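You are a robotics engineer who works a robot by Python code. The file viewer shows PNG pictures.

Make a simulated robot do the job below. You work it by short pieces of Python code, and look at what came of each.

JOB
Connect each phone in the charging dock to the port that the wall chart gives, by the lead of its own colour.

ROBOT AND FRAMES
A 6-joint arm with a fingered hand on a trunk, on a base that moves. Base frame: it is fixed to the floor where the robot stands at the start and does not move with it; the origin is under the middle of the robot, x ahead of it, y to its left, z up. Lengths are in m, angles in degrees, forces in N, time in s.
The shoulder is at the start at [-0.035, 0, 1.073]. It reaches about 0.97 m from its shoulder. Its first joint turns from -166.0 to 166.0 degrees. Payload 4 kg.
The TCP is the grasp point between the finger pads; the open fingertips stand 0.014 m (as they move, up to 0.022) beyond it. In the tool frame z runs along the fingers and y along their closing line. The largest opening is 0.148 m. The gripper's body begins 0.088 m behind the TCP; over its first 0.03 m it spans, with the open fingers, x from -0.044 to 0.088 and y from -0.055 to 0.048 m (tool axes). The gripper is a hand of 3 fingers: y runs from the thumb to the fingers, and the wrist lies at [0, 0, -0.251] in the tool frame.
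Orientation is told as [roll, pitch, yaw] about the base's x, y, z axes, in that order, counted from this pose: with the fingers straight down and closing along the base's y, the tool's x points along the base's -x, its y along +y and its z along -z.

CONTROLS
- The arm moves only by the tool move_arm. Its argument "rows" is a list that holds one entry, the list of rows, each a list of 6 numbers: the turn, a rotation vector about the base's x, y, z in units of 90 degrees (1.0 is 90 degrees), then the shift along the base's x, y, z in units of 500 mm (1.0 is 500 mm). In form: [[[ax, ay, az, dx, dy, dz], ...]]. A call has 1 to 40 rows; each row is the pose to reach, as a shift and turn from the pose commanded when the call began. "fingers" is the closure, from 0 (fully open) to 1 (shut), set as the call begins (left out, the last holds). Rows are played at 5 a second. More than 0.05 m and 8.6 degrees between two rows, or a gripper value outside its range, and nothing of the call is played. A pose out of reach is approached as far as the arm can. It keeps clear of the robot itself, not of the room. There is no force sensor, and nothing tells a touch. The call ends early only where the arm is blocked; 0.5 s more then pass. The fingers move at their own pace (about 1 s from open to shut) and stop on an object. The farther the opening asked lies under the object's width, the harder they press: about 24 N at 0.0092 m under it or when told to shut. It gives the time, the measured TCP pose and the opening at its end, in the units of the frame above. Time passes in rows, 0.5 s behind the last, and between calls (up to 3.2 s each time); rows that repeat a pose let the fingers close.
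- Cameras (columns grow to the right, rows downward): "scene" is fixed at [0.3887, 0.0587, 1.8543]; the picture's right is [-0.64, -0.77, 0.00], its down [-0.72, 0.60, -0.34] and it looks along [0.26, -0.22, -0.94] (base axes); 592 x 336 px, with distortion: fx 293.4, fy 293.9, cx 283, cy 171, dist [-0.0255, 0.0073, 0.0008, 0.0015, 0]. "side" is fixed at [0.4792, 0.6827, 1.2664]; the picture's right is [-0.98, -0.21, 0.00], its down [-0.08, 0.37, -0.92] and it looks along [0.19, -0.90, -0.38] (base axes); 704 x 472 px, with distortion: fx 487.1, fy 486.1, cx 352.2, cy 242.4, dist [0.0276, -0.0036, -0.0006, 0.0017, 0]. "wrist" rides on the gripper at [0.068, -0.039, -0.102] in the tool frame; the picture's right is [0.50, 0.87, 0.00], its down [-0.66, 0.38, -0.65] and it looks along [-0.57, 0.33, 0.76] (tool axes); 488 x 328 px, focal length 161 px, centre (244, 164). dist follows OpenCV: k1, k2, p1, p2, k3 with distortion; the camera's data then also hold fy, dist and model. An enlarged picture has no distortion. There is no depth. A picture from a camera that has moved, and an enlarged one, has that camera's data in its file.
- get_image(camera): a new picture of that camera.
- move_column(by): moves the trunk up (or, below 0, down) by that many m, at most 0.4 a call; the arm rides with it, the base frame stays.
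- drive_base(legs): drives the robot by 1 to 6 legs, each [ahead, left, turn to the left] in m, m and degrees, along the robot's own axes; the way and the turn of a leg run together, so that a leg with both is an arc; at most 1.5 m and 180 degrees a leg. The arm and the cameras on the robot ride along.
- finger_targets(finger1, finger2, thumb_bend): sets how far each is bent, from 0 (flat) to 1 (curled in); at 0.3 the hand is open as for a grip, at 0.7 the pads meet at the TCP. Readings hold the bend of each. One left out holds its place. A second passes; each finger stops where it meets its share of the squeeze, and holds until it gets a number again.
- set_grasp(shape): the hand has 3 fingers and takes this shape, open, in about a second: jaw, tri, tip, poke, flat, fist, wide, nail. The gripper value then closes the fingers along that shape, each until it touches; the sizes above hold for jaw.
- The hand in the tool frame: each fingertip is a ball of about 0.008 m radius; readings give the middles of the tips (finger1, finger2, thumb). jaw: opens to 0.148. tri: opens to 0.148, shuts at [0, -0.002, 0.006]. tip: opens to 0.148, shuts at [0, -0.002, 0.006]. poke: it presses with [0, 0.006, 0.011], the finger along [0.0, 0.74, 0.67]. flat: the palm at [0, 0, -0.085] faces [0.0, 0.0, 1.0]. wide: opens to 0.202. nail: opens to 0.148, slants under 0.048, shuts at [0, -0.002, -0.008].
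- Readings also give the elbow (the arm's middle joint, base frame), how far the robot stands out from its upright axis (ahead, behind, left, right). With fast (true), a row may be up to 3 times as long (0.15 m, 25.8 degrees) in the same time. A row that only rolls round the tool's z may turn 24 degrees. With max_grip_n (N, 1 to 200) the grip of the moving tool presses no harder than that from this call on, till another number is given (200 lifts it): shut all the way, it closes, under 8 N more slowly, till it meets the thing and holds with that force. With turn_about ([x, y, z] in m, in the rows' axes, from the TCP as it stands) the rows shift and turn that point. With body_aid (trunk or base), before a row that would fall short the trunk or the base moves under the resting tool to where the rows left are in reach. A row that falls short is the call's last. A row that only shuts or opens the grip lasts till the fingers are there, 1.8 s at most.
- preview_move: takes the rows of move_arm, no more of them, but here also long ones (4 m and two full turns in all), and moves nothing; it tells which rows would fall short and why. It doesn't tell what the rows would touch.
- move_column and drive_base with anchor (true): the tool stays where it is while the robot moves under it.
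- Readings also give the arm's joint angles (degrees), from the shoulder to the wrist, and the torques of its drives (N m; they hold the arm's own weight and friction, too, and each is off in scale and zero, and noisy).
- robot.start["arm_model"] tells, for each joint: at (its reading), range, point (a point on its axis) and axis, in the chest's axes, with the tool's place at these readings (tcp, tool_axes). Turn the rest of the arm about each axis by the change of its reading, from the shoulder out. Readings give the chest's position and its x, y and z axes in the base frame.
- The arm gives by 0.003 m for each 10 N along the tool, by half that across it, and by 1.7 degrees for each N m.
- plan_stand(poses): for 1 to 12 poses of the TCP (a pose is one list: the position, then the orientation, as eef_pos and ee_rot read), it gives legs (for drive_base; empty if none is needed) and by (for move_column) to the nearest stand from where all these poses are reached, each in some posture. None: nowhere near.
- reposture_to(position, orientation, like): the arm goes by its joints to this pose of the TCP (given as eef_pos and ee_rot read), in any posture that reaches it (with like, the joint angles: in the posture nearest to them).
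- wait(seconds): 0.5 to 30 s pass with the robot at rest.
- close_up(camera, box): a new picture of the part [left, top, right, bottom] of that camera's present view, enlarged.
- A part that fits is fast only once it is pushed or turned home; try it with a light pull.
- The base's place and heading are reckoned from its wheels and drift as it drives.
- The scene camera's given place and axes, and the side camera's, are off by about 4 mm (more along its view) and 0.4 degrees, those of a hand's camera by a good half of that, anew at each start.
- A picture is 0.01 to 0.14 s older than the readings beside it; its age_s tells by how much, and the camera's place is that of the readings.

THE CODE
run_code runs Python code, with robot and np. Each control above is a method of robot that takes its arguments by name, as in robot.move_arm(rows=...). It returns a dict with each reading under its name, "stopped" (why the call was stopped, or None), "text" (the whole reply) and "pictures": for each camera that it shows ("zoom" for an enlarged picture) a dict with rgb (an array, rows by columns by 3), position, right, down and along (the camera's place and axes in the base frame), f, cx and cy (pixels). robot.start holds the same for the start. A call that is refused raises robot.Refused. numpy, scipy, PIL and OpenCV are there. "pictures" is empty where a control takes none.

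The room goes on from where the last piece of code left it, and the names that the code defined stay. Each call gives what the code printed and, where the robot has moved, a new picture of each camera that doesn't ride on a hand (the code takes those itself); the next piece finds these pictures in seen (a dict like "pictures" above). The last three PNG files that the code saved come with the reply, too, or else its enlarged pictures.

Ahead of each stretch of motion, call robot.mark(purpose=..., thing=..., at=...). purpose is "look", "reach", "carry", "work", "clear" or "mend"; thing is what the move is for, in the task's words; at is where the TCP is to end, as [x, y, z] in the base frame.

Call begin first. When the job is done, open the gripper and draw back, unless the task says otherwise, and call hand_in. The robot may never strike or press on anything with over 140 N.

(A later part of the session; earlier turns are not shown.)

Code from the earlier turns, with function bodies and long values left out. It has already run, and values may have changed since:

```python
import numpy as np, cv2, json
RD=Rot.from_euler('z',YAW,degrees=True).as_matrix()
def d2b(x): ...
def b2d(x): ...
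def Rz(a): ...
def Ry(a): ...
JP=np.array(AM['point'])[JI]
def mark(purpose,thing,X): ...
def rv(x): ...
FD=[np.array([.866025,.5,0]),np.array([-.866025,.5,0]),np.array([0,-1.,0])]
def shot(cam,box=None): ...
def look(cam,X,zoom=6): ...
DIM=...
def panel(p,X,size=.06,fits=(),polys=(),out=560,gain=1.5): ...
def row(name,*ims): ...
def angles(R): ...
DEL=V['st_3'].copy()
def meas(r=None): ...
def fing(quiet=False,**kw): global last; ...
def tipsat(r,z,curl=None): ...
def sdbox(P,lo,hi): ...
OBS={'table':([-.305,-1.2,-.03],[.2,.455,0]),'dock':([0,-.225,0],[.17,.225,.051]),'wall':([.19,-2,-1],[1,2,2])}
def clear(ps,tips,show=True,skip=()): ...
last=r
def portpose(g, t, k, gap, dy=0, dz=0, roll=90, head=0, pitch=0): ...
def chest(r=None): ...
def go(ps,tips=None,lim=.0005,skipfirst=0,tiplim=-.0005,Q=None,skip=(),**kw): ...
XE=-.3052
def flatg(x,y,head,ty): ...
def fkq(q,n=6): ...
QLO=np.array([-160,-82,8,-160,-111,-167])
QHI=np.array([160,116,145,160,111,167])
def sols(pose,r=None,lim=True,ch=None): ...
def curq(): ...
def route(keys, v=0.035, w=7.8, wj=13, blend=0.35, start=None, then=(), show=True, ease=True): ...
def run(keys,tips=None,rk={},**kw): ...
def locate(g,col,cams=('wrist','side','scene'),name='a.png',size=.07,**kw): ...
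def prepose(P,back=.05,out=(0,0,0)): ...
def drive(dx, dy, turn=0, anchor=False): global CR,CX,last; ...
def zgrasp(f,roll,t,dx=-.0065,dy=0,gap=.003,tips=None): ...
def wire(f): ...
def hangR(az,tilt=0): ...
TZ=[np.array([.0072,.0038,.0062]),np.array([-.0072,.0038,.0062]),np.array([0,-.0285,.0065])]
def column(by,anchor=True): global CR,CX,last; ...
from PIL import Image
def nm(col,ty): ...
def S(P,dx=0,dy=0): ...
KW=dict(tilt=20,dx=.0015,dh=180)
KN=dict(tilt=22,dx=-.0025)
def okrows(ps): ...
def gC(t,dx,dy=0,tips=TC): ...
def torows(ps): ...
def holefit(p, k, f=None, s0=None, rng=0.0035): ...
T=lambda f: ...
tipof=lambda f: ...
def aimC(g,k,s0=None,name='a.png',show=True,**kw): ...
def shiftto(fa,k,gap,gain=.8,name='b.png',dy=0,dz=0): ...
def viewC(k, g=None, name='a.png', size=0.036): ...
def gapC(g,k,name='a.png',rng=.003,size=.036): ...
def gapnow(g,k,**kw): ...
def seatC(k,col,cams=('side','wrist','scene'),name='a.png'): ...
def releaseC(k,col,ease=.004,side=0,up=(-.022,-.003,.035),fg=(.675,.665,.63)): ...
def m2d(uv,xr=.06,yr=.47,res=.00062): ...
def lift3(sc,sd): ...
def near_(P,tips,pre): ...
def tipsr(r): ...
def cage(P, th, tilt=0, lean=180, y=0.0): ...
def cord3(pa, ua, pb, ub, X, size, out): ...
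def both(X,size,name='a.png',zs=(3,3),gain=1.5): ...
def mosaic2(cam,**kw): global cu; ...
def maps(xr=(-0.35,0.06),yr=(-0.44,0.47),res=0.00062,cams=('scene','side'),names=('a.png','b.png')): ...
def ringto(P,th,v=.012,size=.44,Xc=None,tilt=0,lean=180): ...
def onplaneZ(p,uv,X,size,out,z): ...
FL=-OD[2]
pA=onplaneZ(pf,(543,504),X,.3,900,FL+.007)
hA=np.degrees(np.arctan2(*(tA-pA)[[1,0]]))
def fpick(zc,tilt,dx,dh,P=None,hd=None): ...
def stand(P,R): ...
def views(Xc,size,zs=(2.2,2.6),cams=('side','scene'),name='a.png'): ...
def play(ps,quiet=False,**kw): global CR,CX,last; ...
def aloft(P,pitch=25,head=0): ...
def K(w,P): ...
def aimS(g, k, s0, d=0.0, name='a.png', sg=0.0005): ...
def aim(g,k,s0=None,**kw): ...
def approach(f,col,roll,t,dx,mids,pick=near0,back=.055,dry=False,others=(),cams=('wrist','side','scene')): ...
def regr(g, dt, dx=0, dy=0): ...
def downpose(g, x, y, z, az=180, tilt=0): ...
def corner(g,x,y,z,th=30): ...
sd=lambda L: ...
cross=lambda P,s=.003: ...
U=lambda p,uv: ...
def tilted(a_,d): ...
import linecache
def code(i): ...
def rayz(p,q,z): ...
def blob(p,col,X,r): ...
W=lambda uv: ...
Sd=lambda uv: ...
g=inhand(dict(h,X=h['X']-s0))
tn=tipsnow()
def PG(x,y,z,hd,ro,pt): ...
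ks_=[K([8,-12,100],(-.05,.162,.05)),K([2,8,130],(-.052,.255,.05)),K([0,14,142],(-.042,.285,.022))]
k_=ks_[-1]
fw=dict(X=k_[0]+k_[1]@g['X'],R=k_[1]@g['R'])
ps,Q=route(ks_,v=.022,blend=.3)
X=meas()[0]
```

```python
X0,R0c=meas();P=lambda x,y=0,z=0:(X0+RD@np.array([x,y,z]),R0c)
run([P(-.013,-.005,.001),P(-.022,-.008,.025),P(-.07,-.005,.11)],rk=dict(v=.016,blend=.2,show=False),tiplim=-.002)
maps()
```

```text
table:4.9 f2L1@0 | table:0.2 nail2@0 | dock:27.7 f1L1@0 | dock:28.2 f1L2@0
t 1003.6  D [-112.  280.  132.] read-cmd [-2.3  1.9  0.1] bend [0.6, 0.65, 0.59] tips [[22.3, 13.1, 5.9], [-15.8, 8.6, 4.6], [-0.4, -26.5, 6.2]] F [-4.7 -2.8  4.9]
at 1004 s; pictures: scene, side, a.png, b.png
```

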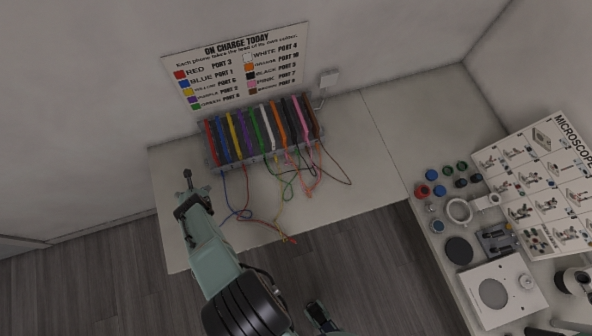

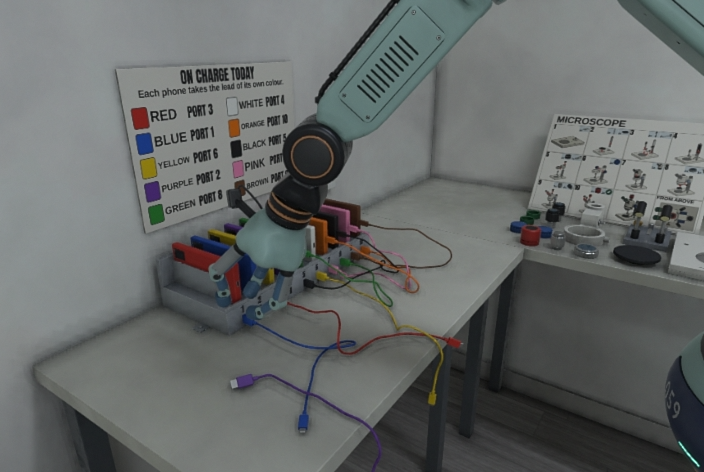

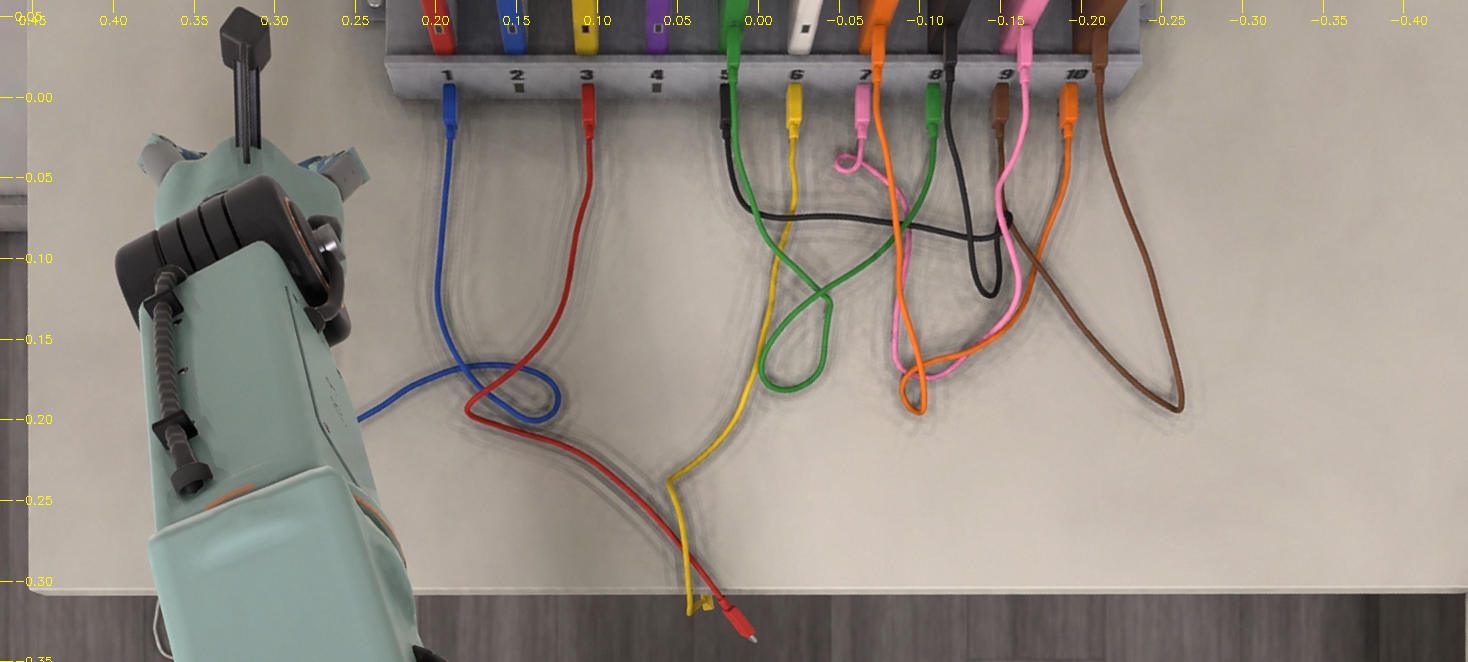

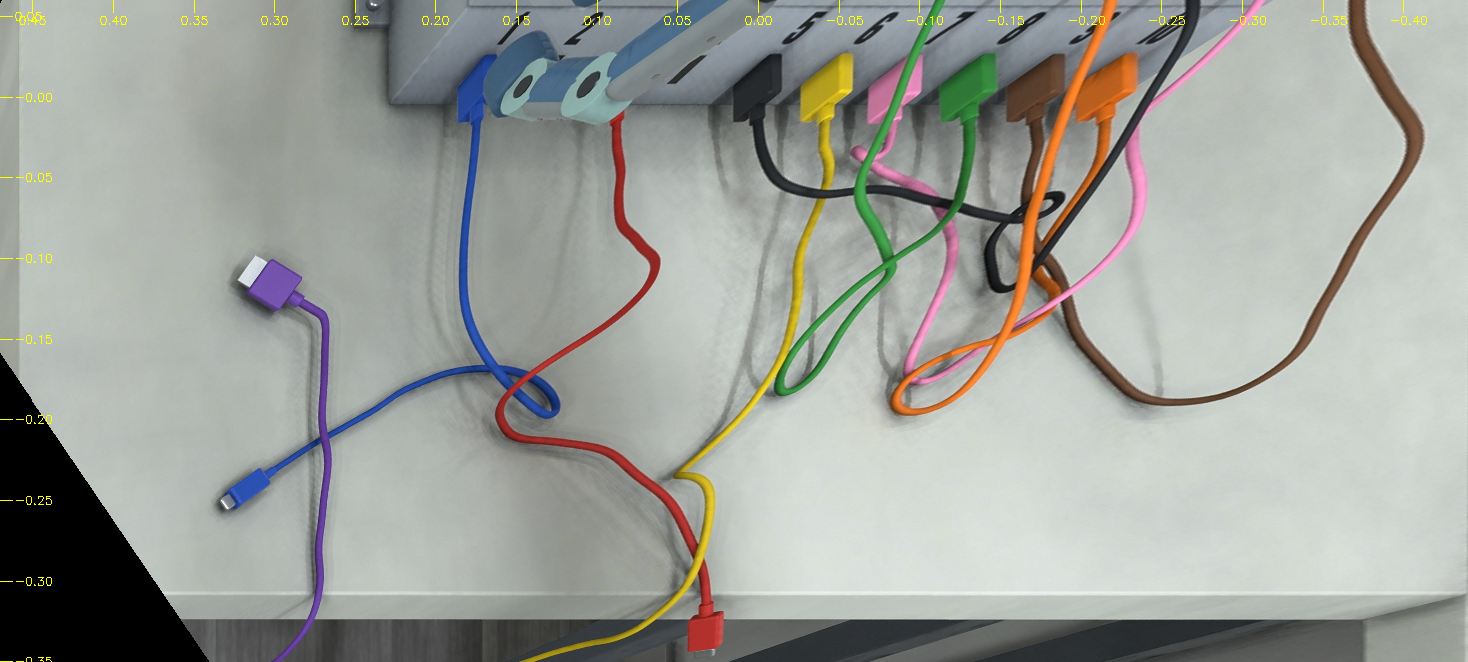

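```python
ks=sorted([k for k in linecache.cache if str(k).startswith('code')],key=lambda s:int(s[4:]))
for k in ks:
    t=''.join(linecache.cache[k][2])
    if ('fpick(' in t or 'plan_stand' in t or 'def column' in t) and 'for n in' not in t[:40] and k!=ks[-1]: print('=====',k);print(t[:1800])
print(last['trunk travel left (down, up)'],last['chest position'],last['chest axes'],last['stands out'],b2d(seen['side']['position']).round(3),b2d(seen['scene']['position']).round(3))
fPA=locate(flatg(-.117,.303,60,'A'),'purple',('side','wrist'),name='a.png')
```

```text
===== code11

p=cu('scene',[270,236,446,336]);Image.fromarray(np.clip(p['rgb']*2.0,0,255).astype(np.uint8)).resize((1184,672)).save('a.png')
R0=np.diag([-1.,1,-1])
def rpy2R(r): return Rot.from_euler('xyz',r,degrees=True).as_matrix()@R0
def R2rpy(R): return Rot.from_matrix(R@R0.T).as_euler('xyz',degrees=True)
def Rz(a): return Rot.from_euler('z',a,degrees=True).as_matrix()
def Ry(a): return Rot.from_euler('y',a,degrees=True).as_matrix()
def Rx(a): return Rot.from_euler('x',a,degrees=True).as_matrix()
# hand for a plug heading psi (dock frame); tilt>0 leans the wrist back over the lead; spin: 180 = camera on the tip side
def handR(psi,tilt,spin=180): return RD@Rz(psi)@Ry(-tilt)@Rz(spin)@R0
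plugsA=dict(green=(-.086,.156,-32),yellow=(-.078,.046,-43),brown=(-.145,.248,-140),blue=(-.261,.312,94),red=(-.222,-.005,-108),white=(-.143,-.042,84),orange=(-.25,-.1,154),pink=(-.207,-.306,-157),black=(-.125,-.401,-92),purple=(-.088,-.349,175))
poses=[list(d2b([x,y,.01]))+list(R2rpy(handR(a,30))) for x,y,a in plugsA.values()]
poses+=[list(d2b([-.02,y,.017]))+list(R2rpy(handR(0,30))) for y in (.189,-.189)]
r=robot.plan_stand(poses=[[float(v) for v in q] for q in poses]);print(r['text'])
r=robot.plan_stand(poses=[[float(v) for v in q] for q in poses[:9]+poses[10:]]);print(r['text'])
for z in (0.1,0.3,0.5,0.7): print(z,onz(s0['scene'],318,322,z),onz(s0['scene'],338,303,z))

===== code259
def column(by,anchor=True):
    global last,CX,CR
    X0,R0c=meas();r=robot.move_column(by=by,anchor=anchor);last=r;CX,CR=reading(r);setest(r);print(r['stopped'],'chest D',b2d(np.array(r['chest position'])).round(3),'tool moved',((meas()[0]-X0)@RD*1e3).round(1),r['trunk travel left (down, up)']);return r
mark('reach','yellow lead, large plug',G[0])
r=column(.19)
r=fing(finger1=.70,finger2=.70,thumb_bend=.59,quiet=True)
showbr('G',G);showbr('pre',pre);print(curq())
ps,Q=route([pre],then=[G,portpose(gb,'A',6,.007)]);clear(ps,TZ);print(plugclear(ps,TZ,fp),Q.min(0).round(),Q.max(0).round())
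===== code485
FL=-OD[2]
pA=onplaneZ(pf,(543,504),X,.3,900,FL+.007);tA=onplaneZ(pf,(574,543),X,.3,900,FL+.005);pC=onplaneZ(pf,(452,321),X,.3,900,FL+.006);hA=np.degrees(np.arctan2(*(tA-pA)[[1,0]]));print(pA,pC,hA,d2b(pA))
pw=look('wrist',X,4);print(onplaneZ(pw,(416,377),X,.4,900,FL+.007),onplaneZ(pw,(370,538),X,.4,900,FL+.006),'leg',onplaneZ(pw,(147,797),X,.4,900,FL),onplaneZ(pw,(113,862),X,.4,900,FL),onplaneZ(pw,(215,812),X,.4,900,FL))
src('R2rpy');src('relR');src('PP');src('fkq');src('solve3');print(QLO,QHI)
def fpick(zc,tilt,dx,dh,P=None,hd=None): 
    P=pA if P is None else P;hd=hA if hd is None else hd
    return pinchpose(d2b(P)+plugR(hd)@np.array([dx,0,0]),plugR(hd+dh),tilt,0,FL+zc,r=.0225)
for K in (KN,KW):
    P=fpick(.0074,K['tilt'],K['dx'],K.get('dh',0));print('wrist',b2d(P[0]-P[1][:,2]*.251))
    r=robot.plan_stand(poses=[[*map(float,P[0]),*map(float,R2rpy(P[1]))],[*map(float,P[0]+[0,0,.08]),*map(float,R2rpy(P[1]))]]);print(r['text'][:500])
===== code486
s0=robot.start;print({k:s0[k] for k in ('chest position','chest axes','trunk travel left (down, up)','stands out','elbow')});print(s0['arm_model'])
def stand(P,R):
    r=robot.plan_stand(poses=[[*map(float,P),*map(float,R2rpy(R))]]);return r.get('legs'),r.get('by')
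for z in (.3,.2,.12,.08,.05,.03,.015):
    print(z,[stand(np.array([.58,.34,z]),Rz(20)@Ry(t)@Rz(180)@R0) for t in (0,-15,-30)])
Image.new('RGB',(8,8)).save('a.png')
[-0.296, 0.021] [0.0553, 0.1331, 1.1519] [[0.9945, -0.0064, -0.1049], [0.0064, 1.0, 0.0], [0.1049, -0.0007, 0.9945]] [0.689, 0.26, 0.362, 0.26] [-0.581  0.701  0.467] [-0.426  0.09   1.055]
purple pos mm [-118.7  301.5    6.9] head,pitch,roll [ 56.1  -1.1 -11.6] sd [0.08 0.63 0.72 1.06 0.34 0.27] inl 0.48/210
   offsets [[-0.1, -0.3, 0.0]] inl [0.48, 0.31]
at 1004 s; pictures: a.png
```

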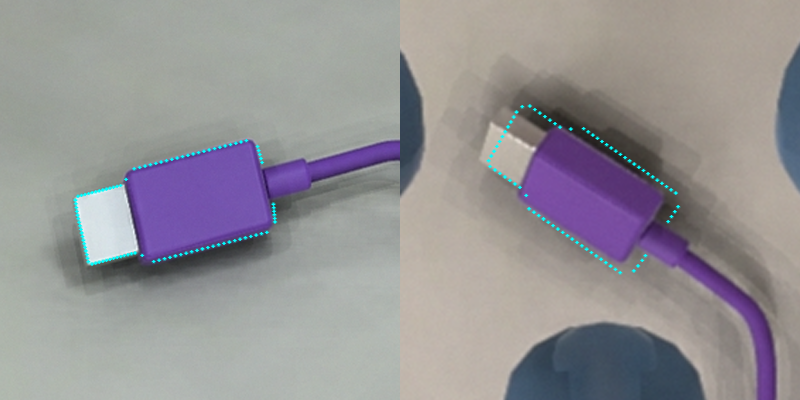

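```python
print(QLO,QHI,np.round(JP,3).tolist(),pA,hA)
def chat(bx,by,hd=0,z=.856,pitch=20.9,xo=-.12):
    B=d2b([bx,by,0]);B[2]=0;Rh=Rz(hd);return B+Rh@np.array([xo,0,z]),Rh@Ry(pitch)
def elb(q,ch): R_,t_,o_,ax_=fkq(q);return [b2d(ch[0]+ch[1]@o_[i]) for i in (1,2,4)]
for bx,by in ((-.72,.20),(-.72,.26),(-.72,.32),(-.69,.26),(-.68,.32),(-.75,.30)):
    ch=chat(bx,by)
    for Kk in (KW,dict(KW,tilt=10),KN):
        P=fpick(.0074,Kk['tilt'],Kk['dx'],Kk.get('dh',0));ss=sols(P,lim=False,ch=ch)
        print(bx,by,Kk['tilt'],[s_.round().astype(int).tolist() for s_ in ss],[e.round(2).tolist() for e in elb(ss[0],ch)] if ss else '')
```

```text
[-160  -82    8 -160 -111 -167] [160 116 145 160 111 167] [[0.03, 0.0, -0.168], [0.03, 0.0, 0.0], [0.0, 0.007, 0.375], [0.105, -0.017, 0.421], [0.334, -0.069, 0.439], [0.346, -0.069, 0.37]] [-0.3555  0.425  -0.7927] -155.91669992969815
-0.72 0.2 20 [] 
-0.72 0.2 10 [] 
-0.72 0.2 22 [] 
-0.72 0.26 20 [] 
-0.72 0.26 10 [] 
-0.72 0.26 22 [] 
-0.72 0.32 20 [] 
-0.72 0.32 10 [] 
-0.72 0.32 22 [] 
-0.69 0.26 20 [[-2, 116, 22, -37, 2, 97], [-2, 116, 22, 143, -2, -83]] [[-0.77, 0.22, 0.05], [-0.57, 0.32, -0.25], [-0.42, 0.39, -0.56]]
-0.69 0.26 10 [] 
-0.69 0.26 22 [] 
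-0.68 0.32 20 [[3, 110, 39, 165, 10, -109], [3, 110, 39, -15, -10, 71]] [[-0.76, 0.28, 0.05], [-0.52, 0.37, -0.23], [-0.42, 0.39, -0.56]]
-0.68 0.32 10 [[3, 113, 26, 9, 11, 47], [3, 113, 26, -171, -11, -133]] [[-0.76, 0.28, 0.05], [-0.53, 0.36, -0.24], [-0.39, 0.41, -0.55]]
-0.68 0.32 22 [] 
-0.75 0.3 20 [] 
-0.75 0.3 10 [] 
-0.75 0.3 22 []
at 1004 s; pictures: none, as the robot has not moved
```

```python
B0=np.array([*last['robot x, y, heading'][:2],0])
def pv(P):
    q=[(P[0]-DEL[:3],rv(DEL[3:]).T@P[1])];t=robot.preview_move(rows=torows(q))['text'];return t.split('\n')[0][17:330]
P0=fpick(.0074,20,.0015,180);Pb=d2b(pA)
for dist,ang in ((.40,0),(.36,0),(.33,0),(.30,0),(.33,-20),(.33,20),(.30,-35)):
    off=B0+np.array([dist*np.cos(np.radians(ang)),dist*np.sin(np.radians(ang)),0])-np.array([Pb[0],Pb[1],0])
    print(dist,ang,pv((P0[0]+off,P0[1])))
Image.new('RGB',(8,8)).save('a.png')
```

```text
0.4 0  row 1 (row 1: joint 2 at its end (1 is at the shoulder); short by 0.361 m and 32.0 degrees; no clear posture reaches the last pose from here; it does with the base 0.071 m ahead and 0.071 to the left and the trunk moved by -0.3; with body_aid the robot looks for a place from which the rows are in reach)
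0.36 0  row 1 (row 1: joint 2 at its end (1 is at the shoulder); short by 0.355 m and 31.0 degrees; no clear posture reaches the last pose from here; with body_aid the robot looks for a place from which the rows are in reach)
0.33 0  row 1 (row 1: joint 2 at its end (1 is at the shoulder); short by 0.352 m and 31.0 degrees; no clear posture reaches the last pose from here; with body_aid the robot looks for a place from which the rows are in reach)
0.3 0  row 1 (row 1: joint 2 at its end (1 is at the shoulder); short by 0.351 m and 30.0 degrees; no clear posture reaches the last pose from here; with body_aid the robot looks for a place from which the rows are in reach)
0.33 -20  row 1 (row 1: joint 2 at its end (1 is at the shoulder); short by 0.356 m and 31.0 degrees; no clear posture reaches the last pose from here; with body_aid the robot looks for a place from which the rows are in reach)
0.33 20  row 1 (row 1: joint 6 at its end (1 is at the shoulder); short by 0.871 m and 76.0 degrees; no clear posture reaches the last pose from here; with body_aid the robot looks for a place from which the rows are in reach)
0.3 -35  row 1 (row 1: the arm can't take that pose from this posture; short by 0.92 m and 78.0 degrees; no clear posture reaches the last pose from here; it does with the base -0.071 m ahead and -0.071 to the left and the trunk moved by -0.3; with body_aid the robot looks for a place from which the rows are in reach)
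at 1004 s; pictures: scene, side, a.png
```

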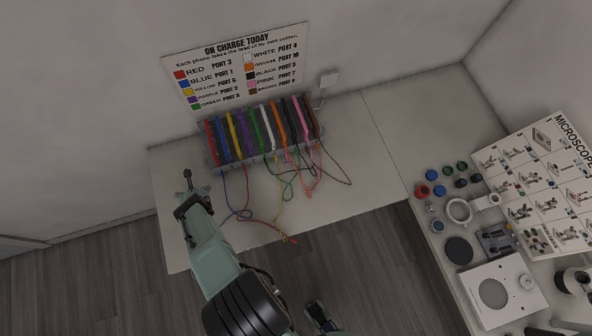

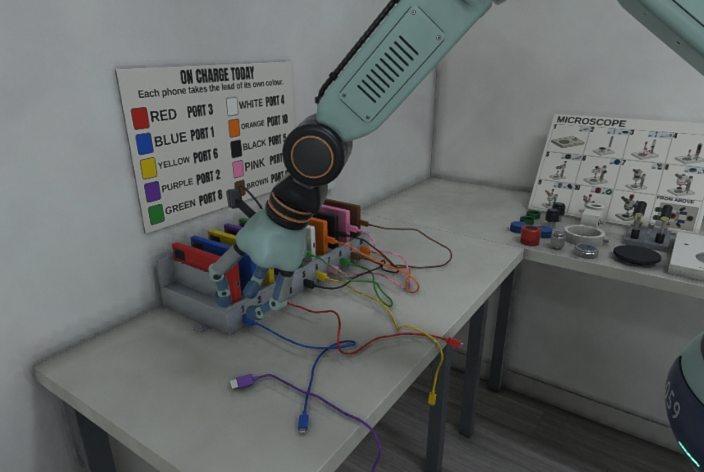

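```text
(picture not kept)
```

```python
import re,time
def feas(rx,ry,P):
    off=B0+np.array([rx,ry,0])-np.array([Pb[0],Pb[1],0]);t=pv((P[0]+off,P[1]))
    m=re.search(r'base (-?[\d.]+) m ahead and (-?[\d.]+) to the left and the trunk moved by (-?[\d.]+\d)',t)
    if m: return (round(rx-float(m[1]),3),round(ry-float(m[2]),3),float(m[3]))
    if 'trunk' in t: return (rx,ry,t[-200:])
t0=time.time();out=[]
for rx in (.27,.29,.31,.33,.35):
    line=[]
    for ry in (-.18,-.14,-.10,-.07,-.035,0,.05):
        r_=feas(rx+.071,ry+.071,P0);line.append(r_)
    print(rx,line)
print(time.time()-t0);Image.new('RGB',(8,8)).save('a.png')
```

```text
0.27 [(0.341, -0.009, -0.3), (0.341, 0.031, -0.3), None, None, None, (0.341, -0.029, -0.3), (0.341, 0.021, -0.3)]
0.29 [None, None, None, None, None, None, None]
0.31 [None, None, None, None, None, None, None]
0.33 [None, None, None, (0.33, -0.07, -0.3), None, None, (0.33, 0.05, -0.3)]
0.35 [(0.321, -0.109, -0.3), None, None, None, (0.28, 0.177, -0.3), None, None]
26.101541996002197
at 1004 s; pictures: scene, side, a.png
```

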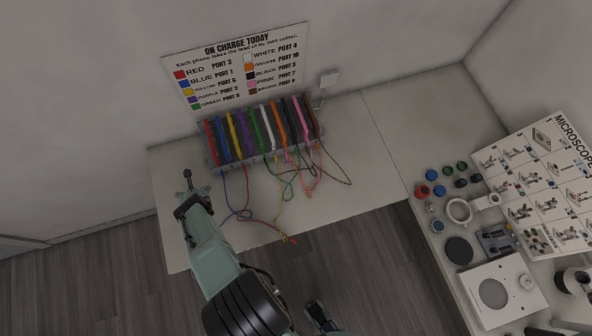

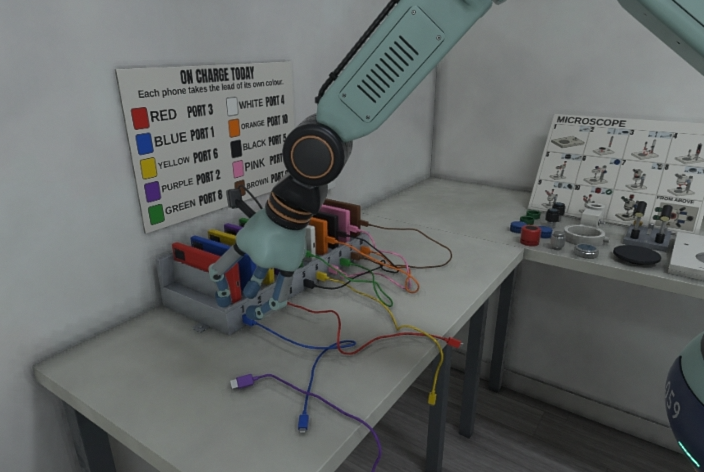

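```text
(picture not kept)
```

```python
t0=time.time()
for tl in (8,14,20,26,32):
    P=fpick(.0074,tl,.0015,180);line=[]
    for rx in (.28,.30,.315,.33,.345,.36,.375):
        r_=feas(rx+.1,0,P);line.append((rx,None if r_ is None else (r_[:2],round(float(np.hypot(*r_[:2])),3))))
    print(tl,line)
print(time.time()-t0);Image.new('RGB',(8,8)).save('a.png')
```

```text
8 [(0.28, None), (0.3, None), (0.315, ((0.315, 0.0), 0.315)), (0.33, None), (0.345, None), (0.36, None), (0.375, None)]
14 [(0.28, None), (0.3, None), (0.315, None), (0.33, ((0.33, 0.0), 0.33)), (0.345, None), (0.36, None), (0.375, None)]
20 [(0.28, None), (0.3, ((0.329, -0.071), 0.337)), (0.315, None), (0.33, None), (0.345, ((0.345, 0.0), 0.345)), (0.36, ((0.248, 0.212), 0.326)), (0.375, None)]
26 [(0.28, None), (0.3, None), (0.315, None), (0.33, None), (0.345, ((0.345, 0.0), 0.345)), (0.36, None), (0.375, None)]
32 [(0.28, None), (0.3, None), (0.315, None), (0.33, None), (0.345, None), (0.36, None), (0.375, None)]
23.607223510742188
at 1004 s; pictures: scene, side, a.png
```

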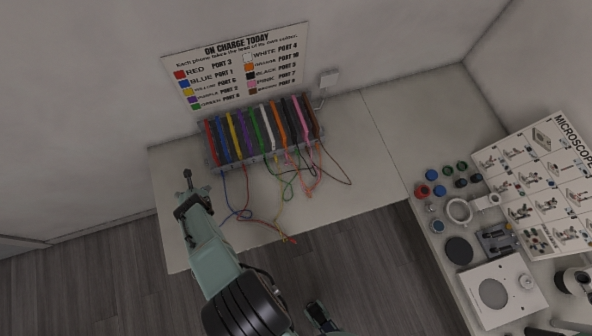

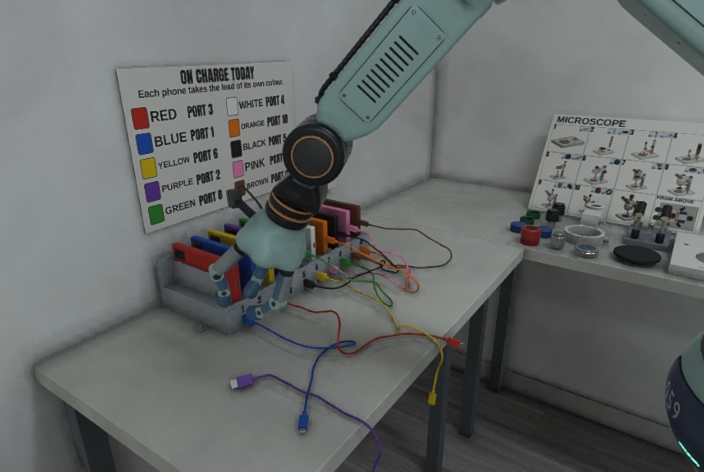

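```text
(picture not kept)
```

```python
gC=None
def zq(y,z,az,ty,dx,dy,roll=90):
    fp=dict(X=d2b([XE-.015,y,z]),R=hangR(az),ty=ty,d=DIM[ty]);G=zgrasp(fp,roll,40 if ty=='A' else 34,dx=-.0065,gap=.005,tips=TZ);return S(prepose(G,.04),dx,dy)[-1:]
def pq(ty,k,dx,dy):
    fp=dict(X=np.zeros(3),R=np.eye(3),ty=ty,d=DIM[ty]);G=zgrasp(fp,90,40 if ty=='A' else 32,dx=-.0065,gap=.0,tips=TZ);g_=dict(fp,X=-G[1].T@G[0],R=G[1].T);return S(portpose(g_,ty,k,.003),dx,dy)[:1]
for dx,dy in ((.055,.25),(.033,.317),(0,.2)):
    print('base',-.72+dx,.047+dy)
    for y,z,ty in ((.39,-.13,'C'),(.277,-.26,'C'),(.1,-.11,'A'),(.04,-.125,'C')): print('  hang',y,z,[zq(y,z,az,ty,dx,dy) for az in (150,180,210)])
    print('  ports',[(t_+str(k),pq(t_,k,dx,dy)) for t_,k in (('C',6),('A',4),('C',4),('A',2),('C',1))])
```

```text
base -0.6649999999999999 0.297
  hang 0.39 -0.13 [[[-31, 75, 122, 72, -64, -66]], [[-19, 84, 135, 35, -93, -64]], [[22, 86, 137, -26, -101, -111]]]
  hang 0.277 -0.26 [[[-13, 98, 109, 53, -75, -60]], [[16, 105, 115, 5, -102, -84]], [[53, 101, 110, -51, -80, -119]]]
  hang 0.1 -0.11 [[[38, 75, 140, 9, -89, -78]], [[69, 75, 136, -38, -78, -110]], [[80, 70, 121, -79, -57, -105]]]
  hang 0.04 -0.125 [[[52, 82, 133, -2, -94, -86]], [[80, 79, 125, -50, -76, -109]], [[86, 77, 107, -91, -62, -96]]]
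  ports [('C6', [[54, 55, 76, 51, 27, 17]]), ('A4', [[47, 56, 91, 115, 22, -44]]), ('C4', [[46, 49, 87, 60, 20, 13]]), ('A2', [[39, 53, 99, 137, 21, -60]]), ('C1', [[34, 44, 96, 74, 10, 8]])]
base -0.6869999999999999 0.364
  hang 0.39 -0.13 [[[-19, 76, 127, 59, -70, -62]], [[3, 85, 137, 17, -102, -75]], [[42, 83, 133, -41, -88, -118]]]
  hang 0.277 -0.26 [[[4, 99, 110, 39, -82, -64]], [[38, 103, 113, -15, -96, -97]], [[63, 98, 104, -61, -72, -113]]]
  hang 0.1 -0.11 [[[51, 72, 134, -2, -80, -85]], [[75, 71, 127, -46, -68, -103]], [[82, 71, 109, -89, -56, -91]]]
  hang 0.04 -0.125 [[[62, 78, 126, -11, -84, -90]], [[83, 77, 115, -56, -68, -100]], [[88, 79, 94, -98, -63, -83]]]
  ports [('C6', [[58, 64, 56, 41, 36, 27]]), ('A4', [[52, 62, 78, 91, 23, -22]]), ('C4', [[51, 56, 72, 48, 27, 23]]), ('A2', [[45, 57, 88, 114, 20, -40]]), ('C1', [[40, 49, 87, 57, 16, 21]])]
base -0.72 0.247
  hang 0.39 -0.13 [[[-29, 73, 112, 76, -61, -80]], [[-19, 77, 128, 36, -81, -72]], [[10, 80, 132, -14, -92, -100]]]
  hang 0.277 -0.26 [[[-15, 94, 102, 58, -67, -69]], [[4, 99, 111, 15, -91, -79]], [[36, 98, 108, -37, -83, -109]]]
  hang 0.1 -0.11 [[[23, 71, 135, 21, -77, -73]], [[51, 72, 135, -25, -80, -101]], [[67, 69, 122, -66, -60, -104]]]
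  hang 0.04 -0.125 [[[35, 78, 130, 13, -87, -78]], [[64, 78, 126, -37, -81, -104]], [[76, 76, 110, -79, -63, -98]]]
  ports [('C6', [[47, 58, 68, 41, 27, 32]]), ('A4', [[41, 59, 84, 111, 16, -33]]), ('C4', [[40, 53, 77, 44, 19, 35]]), ('A2', [[33, 56, 89, 136, 14, -53]]), ('C1', [[28, 49, 85, 34, 11, 53]])]
at 1004 s; pictures: none, as the robot has not moved
```

```python
mark('mend',nm('white','A'),d2b(pA)+np.array([0,0,.002]))
DEL0=DEL.copy();r=drive(.055,.25)
print(b2d(meas()[0]).round(3),r['stands out'])
X=d2b([-.33,.42,FL]);p=robot.get_image(camera='wrist')['pictures']['wrist'];Image.fromarray(p['rgb']).resize((976,656),Image.BICUBIC).save('a.png')
row('b.png',panel(look('scene',X,3),X,.6,out=700,gain=2))
```

```text
None [0.2416, 0.3432, -0.0] shoulder D [-0.712  0.277  0.352]
[-0.062  0.528  0.131] [0.689, 0.26, 0.362, 0.26]
at 1006 s; pictures: scene, side, a.png, b.png
```

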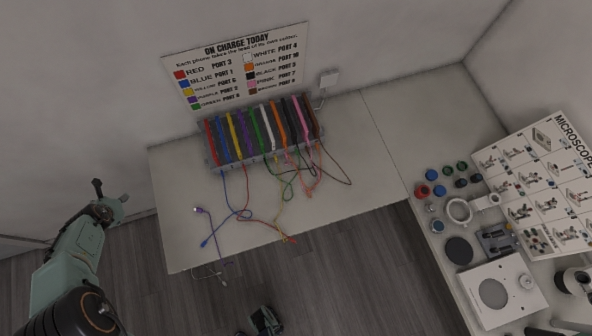

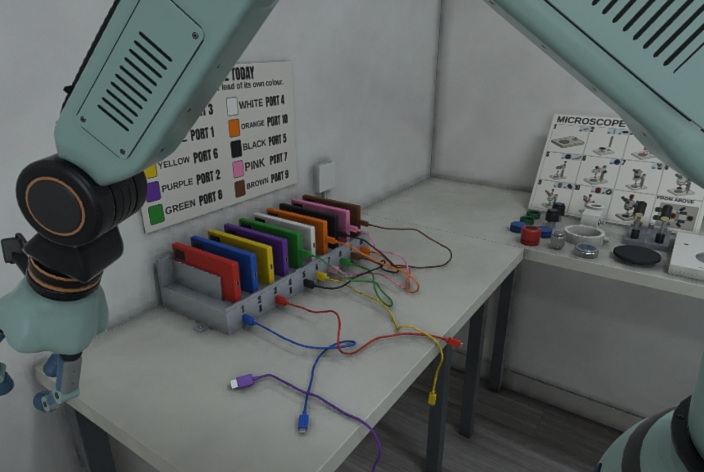

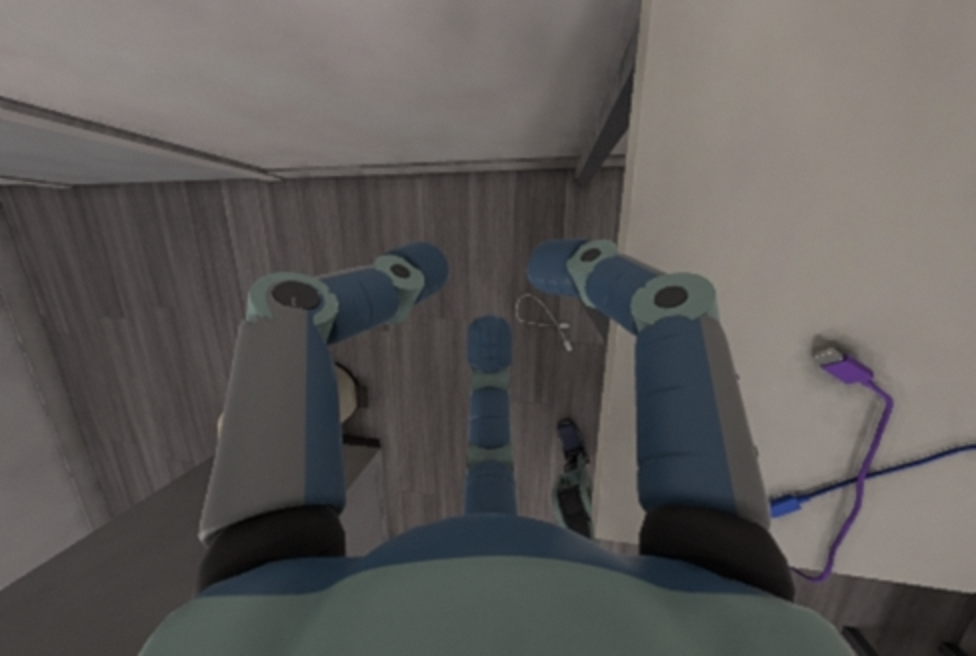

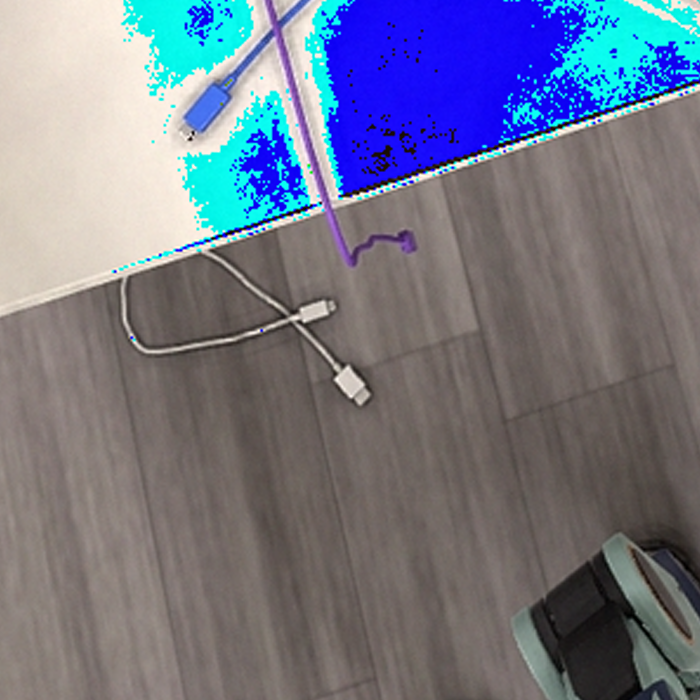

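```python
fPA=locate(flatg(-.118,.302,57,'A'),'purple',('side','scene'),name='c.png');fBC=locate(flatg(-.24,.315,125,'C'),'blue',('side','scene'),name='c.png')
pw=look('wrist',fPA['X'],2.2);edge=[d2b(np.array([[x_,.4555,0] for x_ in np.linspace(-.305,.2,20)]).T.T[i]) for i in range(20)]
edge2=np.array([d2b([XE,y_,0]) for y_ in np.linspace(.1,.4555,20)])
pw=shot('wrist',[280,100,488,328]);pw1=look('wrist',fPA['X'],5);pw2=look('wrist',fBC['X'],5)
row('a.png',panel(pw1,fPA['X'],.08,[],wire(fPA),out=450,gain=1.6),panel(pw2,fBC['X'],.08,[],wire(fBC),out=450,gain=1.6),panel(pw,d2b([-.16,.37,0]),.4,[],[np.array(edge),edge2],out=700,gain=1.6))
```

```text
purple pos mm [-120.4  302.8    8.5] head,pitch,roll [ 57.8   0.2 -10.7] sd [0.12 0.73 0.81 1.03 0.54 0.44] inl 0.59/177
   offsets [[-0.0, -0.1, 0.0]] inl [0.59, 0.42]
blue pos mm [-241.2  315.3    3.2] head,pitch,roll [125.1   2.5   0.7] sd [0.56 0.07 0.46 1.05 0.42 0.17] inl 0.82/144
   offsets [[-0.4, -0.3, -0.2]] inl [0.81, 0.82]
Traceback (most recent call last):
  File "code670", line 5, in <module>
    row('a.png',panel(pw1,fPA['X'],.08,[],wire(fPA),out=450,gain=1.6),panel(pw2,fBC['X'],.08,[],wire(fBC),out=450,gain=1.6),panel(pw,d2b([-.16,.37,0]),.4,[],[np.array(edge),edge2],out=700,gain=1.6))
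    ~~~^^^^^^^^^^^^^^^^^^^^^^^^^^^^^^^^^^^^^^^^^^^^^^^^^^^^^^^^^^^^^^^^^^^^^^^^^^^^^^^^^^^^^^^^^^^^^^^^^^^^^^^^^^^^^^^^^^^^^^^^^^^^^^^^^^^^^^^^^^^^^^^^^^^^^^^^^^^^^^^^^^^^^^^^^^^^^^^^^^^^^^^^^^^^^^^
  File "code21", line 118, in row
    def row(name,*ims): Image.fromarray(np.hstack(ims)).save(name)
                                        ~~~~~~~~~^^^^^
ValueError: all the input array dimensions except for the concatenation axis must match exactly, but along dimension 0, the array at index 0 has size 450 and the array at index 2 has size 700
at 1006 s; pictures: c.png
```

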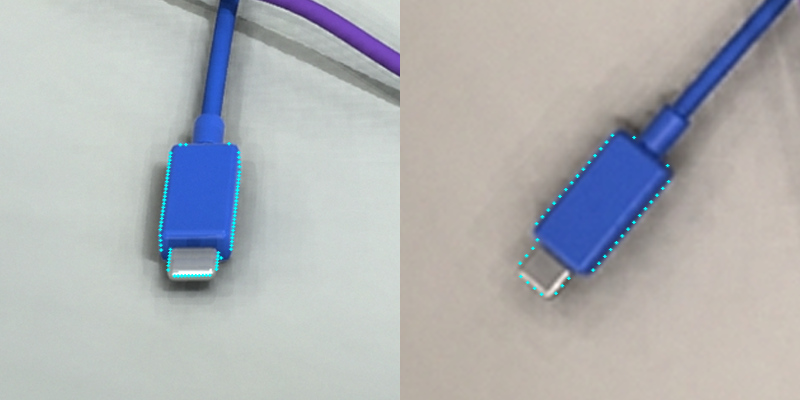

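```python
row('a.png',panel(pw1,fPA['X'],.08,[],wire(fPA),out=550,gain=1.6),panel(pw2,fBC['X'],.08,[],wire(fBC),out=550,gain=1.6),panel(pw,d2b([-.16,.37,0]),.4,[],[np.array(edge),edge2],out=550,gain=1.6))
```

```text
at 1006 s; pictures: a.png
```

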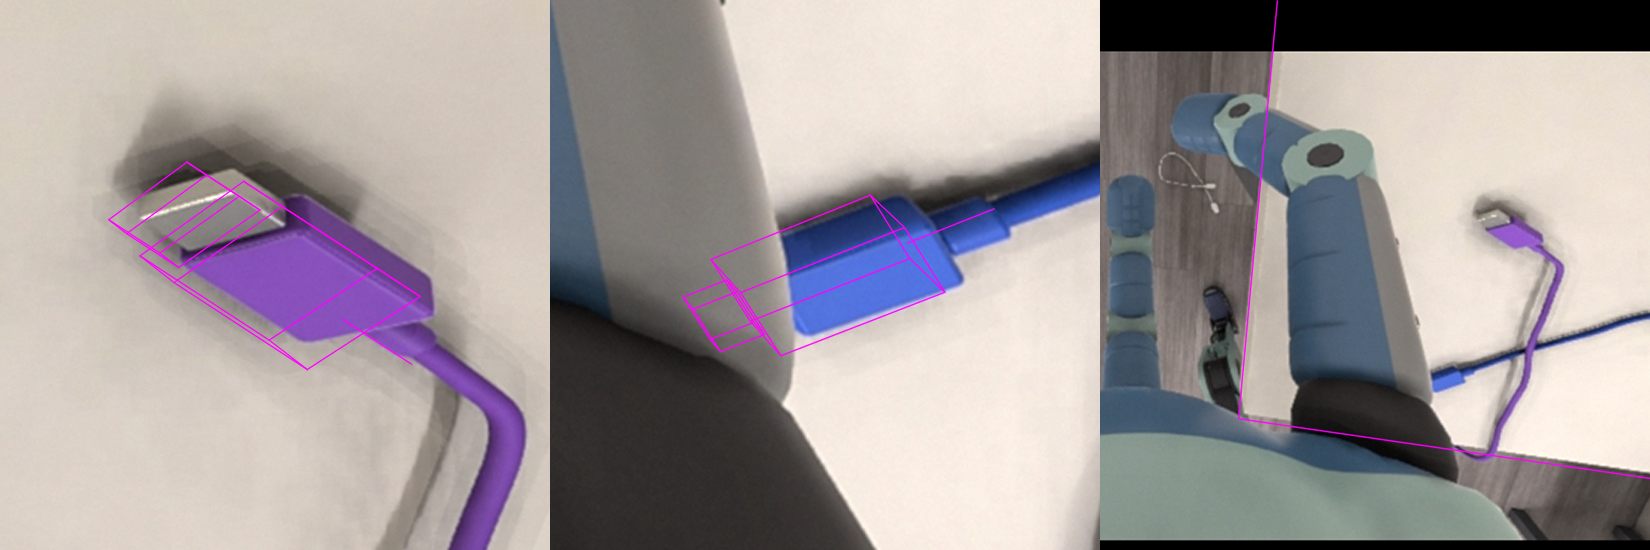

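```python
OBS['cordP']=([-.345,.255,-.30],[-.305,.30,.01]);OBS['leg']=([-.175,.39,-.8],[-.10,.44,0])
def armcl(Q,ch=None,names=('table','cordP','leg')):
    ch=ch or chest();best={}
    for j,q in enumerate(Q):
        s_,e_,w_=elb(q,ch);P=np.array([s_+(e_-s_)*u for u in np.linspace(.3,1,8)]+[e_+(w_-e_)*u for u in np.linspace(0,1,8)]);R_=np.r_[np.full(7,.07),.085,.085,np.full(7,.065)]
        for n in names:
            d=(sdbox(P,*OBS[n])-R_).min()
            if n not in best or d<best[n][0]: best[n]=(round(d,3),j)
    return best
qa=curq();print(qa.round())
Pk=fpick(.0074,20,.0015,180);Pm=(d2b([-.385,.425,-.36]),Pk[1]);print(S(Pm),S((d2b([-.385,.425,-.30]),Pk[1])),S((d2b([-.385,.425,-.42]),Pk[1])))
for zz in (-.30,-.36,-.42):
  Pm=(d2b([-.385,.425,zz]),Pk[1])
  for by in (0,-.1,-.2,-.296):
    ch=chat(-.669,.296,0,1.152+by,6-50.3*by,-.044+.26*by);P_=(Pm[0]+[0,0,by],Pm[1]);ss=sols(P_,lim=False,ch=ch)
    print(zz,by,[s_.round().astype(int).tolist() for s_ in ss][:1],armcl(ss[:1],ch) if ss else '')
```

```text
[  1.  39.  94.  -5.  13. 148.]
[[-2, 100, 98, 0, -44, 60]] [[-2, 92, 109, 0, -47, 60]] [[-2, 109, 84, 0, -39, 60]]
-0.3 0 [[-2, 92, 109, -180, 47, -120]] {'table': (np.float64(0.063), 0), 'cordP': (np.float64(0.071), 0), 'leg': (np.float64(0.186), 0)}
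-0.3 -0.1 [[-1, 85, 107, -180, 43, -120]] {'table': (np.float64(0.043), 0), 'cordP': (np.float64(0.066), 0), 'leg': (np.float64(0.168), 0)}
-0.3 -0.2 [[-1, 79, 104, -180, 39, -121]] {'table': (np.float64(0.03), 0), 'cordP': (np.float64(0.058), 0), 'leg': (np.float64(0.145), 0)}
-0.3 -0.296 [[-1, 73, 101, -180, 35, -121]] {'table': (np.float64(0.024), 0), 'cordP': (np.float64(0.044), 0), 'leg': (np.float64(0.155), 0)}
-0.36 0 [[-2, 101, 98, -180, 44, -120]] {'table': (np.float64(0.052), 0), 'cordP': (np.float64(0.068), 0), 'leg': (np.float64(0.176), 0)}
-0.36 -0.1 [[-1, 94, 95, -180, 40, -121]] {'table': (np.float64(0.038), 0), 'cordP': (np.float64(0.065), 0), 'leg': (np.float64(0.153), 0)}
-0.36 -0.2 [[-1, 88, 93, -180, 36, -121]] {'table': (np.float64(0.018), 0), 'cordP': (np.float64(0.044), 0), 'leg': (np.float64(0.147), 0)}
-0.36 -0.296 [[-1, 82, 90, -180, 32, -121]] {'table': (np.float64(0.046), 0), 'cordP': (np.float64(0.047), 0), 'leg': (np.float64(0.168), 0)}
-0.42 0 [[-2, 110, 84, -180, 40, -120]] {'table': (np.float64(0.051), 0), 'cordP': (np.float64(0.067), 0), 'leg': (np.float64(0.177), 0)}
-0.42 -0.1 [[-1, 103, 82, -180, 36, -121]] {'table': (np.float64(0.034), 0), 'cordP': (np.float64(0.053), 0), 'leg': (np.float64(0.156), 0)}
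-0.42 -0.2 [[-1, 97, 79, -180, 32, -121]] {'table': (np.float64(0.04), 0), 'cordP': (np.float64(0.048), 0), 'leg': (np.float64(0.17), 0)}
-0.42 -0.296 [[-1, 92, 76, -180, 28, -121]] {'table': (np.float64(0.095), 0), 'cordP': (np.float64(0.056), 0), 'leg': (np.float64(0.191), 0)}
at 1006 s; pictures: none, as the robot has not moved
```

```python
print(last['shape'])
Pm=(d2b([-.375,.428,-.405]),Pk[1])
keys=[K([-3,5,120],(-.30,.56,.09)),K([0,-15,90],(-.39,.53,-.07)),K([0,-32,70],(-.385,.46,-.26)),Pm]
ps,Q=route(keys,v=.04,blend=.5);print(Q.min(0).round(),Q.max(0).round(),okrows(ps),armcl(Q));clear(ps,tipsat(.025,0))
assert okrows(ps) and min(v[0] for v in armcl(Q).values())>.02
go(ps,Q=Q,tips=tipsat(.025,0),fingers=.81,max_grip_n=200,lim=.015)
print(b2d(np.array(last['elbow'])).round(3))
X=d2b(pA);row('a.png',panel(look('wrist',X,2.5),X,.4,out=650,gain=1.9),panel(look('scene',d2b([-.4,.35,0]),2),d2b([-.4,.35,0]),.7,out=650,gain=1.4))
```

```text
fingers
rows 22 keys [[-5, 13, 148], [-3, 5, 120], [0, -15, 90], [0, -32, 70], [0, -39, 60]] later []
[-14.  29.  86.  -5. -39.  60.] [  0. 107. 129.   0.  13. 147.] True {'table': (np.float64(0.043), 19), 'cordP': (np.float64(0.065), 21), 'leg': (np.float64(0.17), 19)}


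t 1011.3  D [-375.  428. -405.] read-cmd [-1.7  1.4  0.1] bend [0.67, 0.68, 0.56] tips [[19.6, 10.6, -8.4], [-19.5, 10.4, -7.9], [0.3, -21.8, -8.2]] F [  8.9   3.9 -25.8]
[-0.384  0.423  0.171]
at 1011 s; pictures: scene, side, a.png
```

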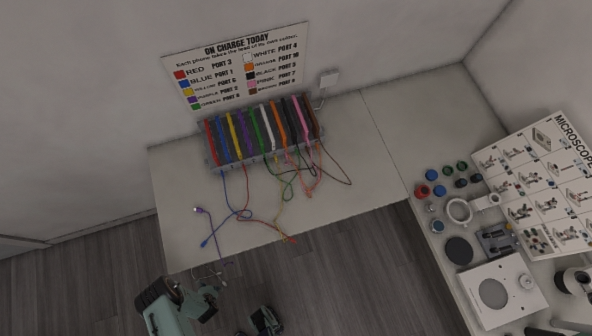

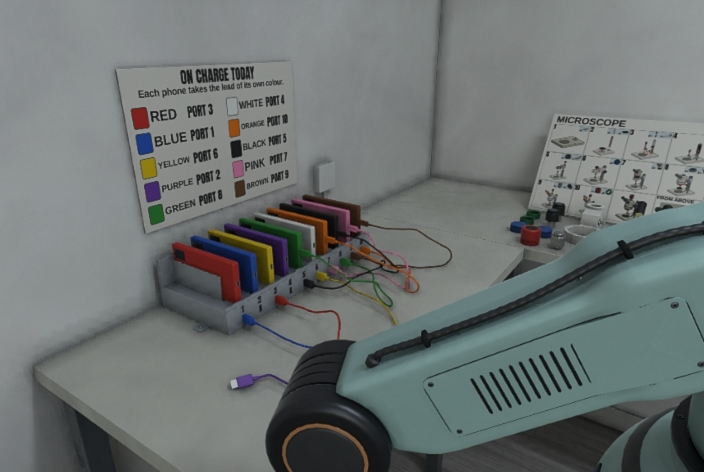

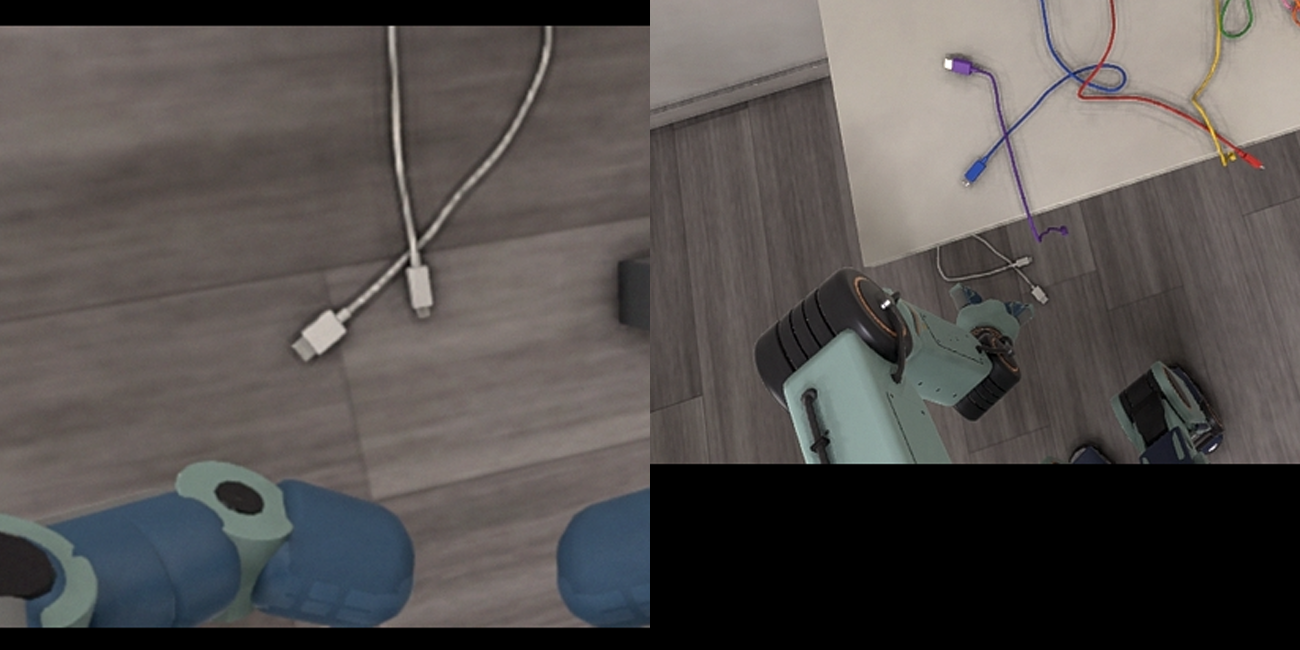

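```python
r=column(-.11,anchor=False);print(b2d(np.array(last['elbow'])).round(3),curq().round(),np.round(last['chest axes'][0],3),np.array(last['chest position'])-[*last['robot x, y, heading'][:2],0],last['stands out'])
```

```text
None chest D [-0.733  0.27   0.243] tool moved [  -1.4    0.8 -108.7] [-0.186, 0.131]
[-0.399  0.415  0.066] [ -2. 101.  85.   1. -36.  59.] [ 0.983 -0.003 -0.184] [-0.0673 -0.0009  1.0423] [0.38, 0.311, 0.362, 0.26]
at 1013 s; pictures: scene, side
```

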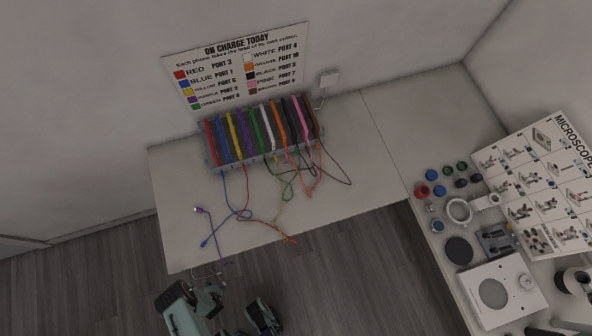

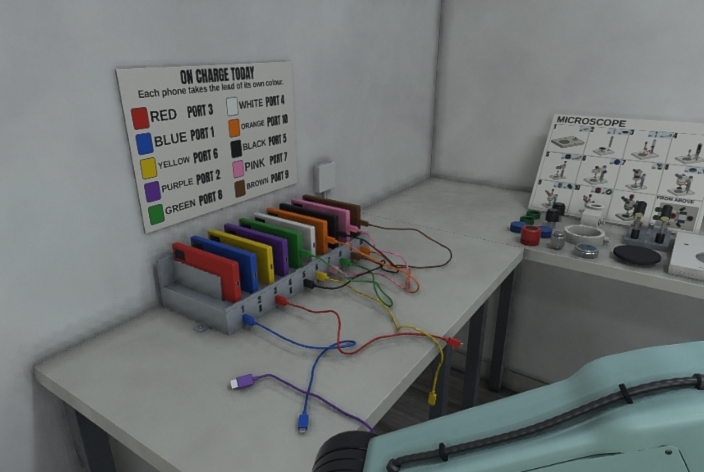

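```python
r=column(-.186,anchor=False);print(b2d(np.array(last['elbow'])).round(3),curq().round(),np.round(last['chest axes'][0],3),np.array(last['chest position'])-[*last['robot x, y, heading'][:2],0],last['stands out'],b2d(meas()[0]).round(3))
X=d2b(pA);row('a.png',panel(look('wrist',X,2.5),X,.14,out=650,gain=1.9),panel(look('scene',X,4),X,.4,out=650,gain=1.9))
for tl in (8,14,20,26): P=fpick(.0074,tl,.0015,180);print(tl,[s_.round().astype(int).tolist() for s_ in sols(P,lim=False)],pv(P)[:200])
```

```text
None chest D [-0.708  0.278  0.058] tool moved [   0.8    0.2 -186.1] [0.0, 0.317]
[-0.377  0.425 -0.126] [ -2.  98.  88.   1. -40.  59.] [ 0.97  -0.003 -0.242] [-0.041  -0.0025  0.8576] [0.386, 0.307, 0.362, 0.26] [-0.376  0.429 -0.7  ]
8 [[0, 113, 50, 178, 5, -120], [0, 113, 50, -2, -5, 60]] each
14 [[0, 114, 54, 179, 15, -120], [0, 114, 54, -1, -15, 60]] each
20 [[0, 115, 56, 178, 25, -120], [0, 115, 56, -2, -25, 60]] each
26 [[0, 117, 57, 178, 33, -120], [0, 117, 57, -2, -33, 60]]  row 1 (row 1: the arm would meet the robot's body; short by 0.019 m and 1.0 degrees; no clear posture reaches the last pose from here; with body_aid the robot looks for a place from which the rows ar
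at 1016 s; pictures: scene, side, a.png
```

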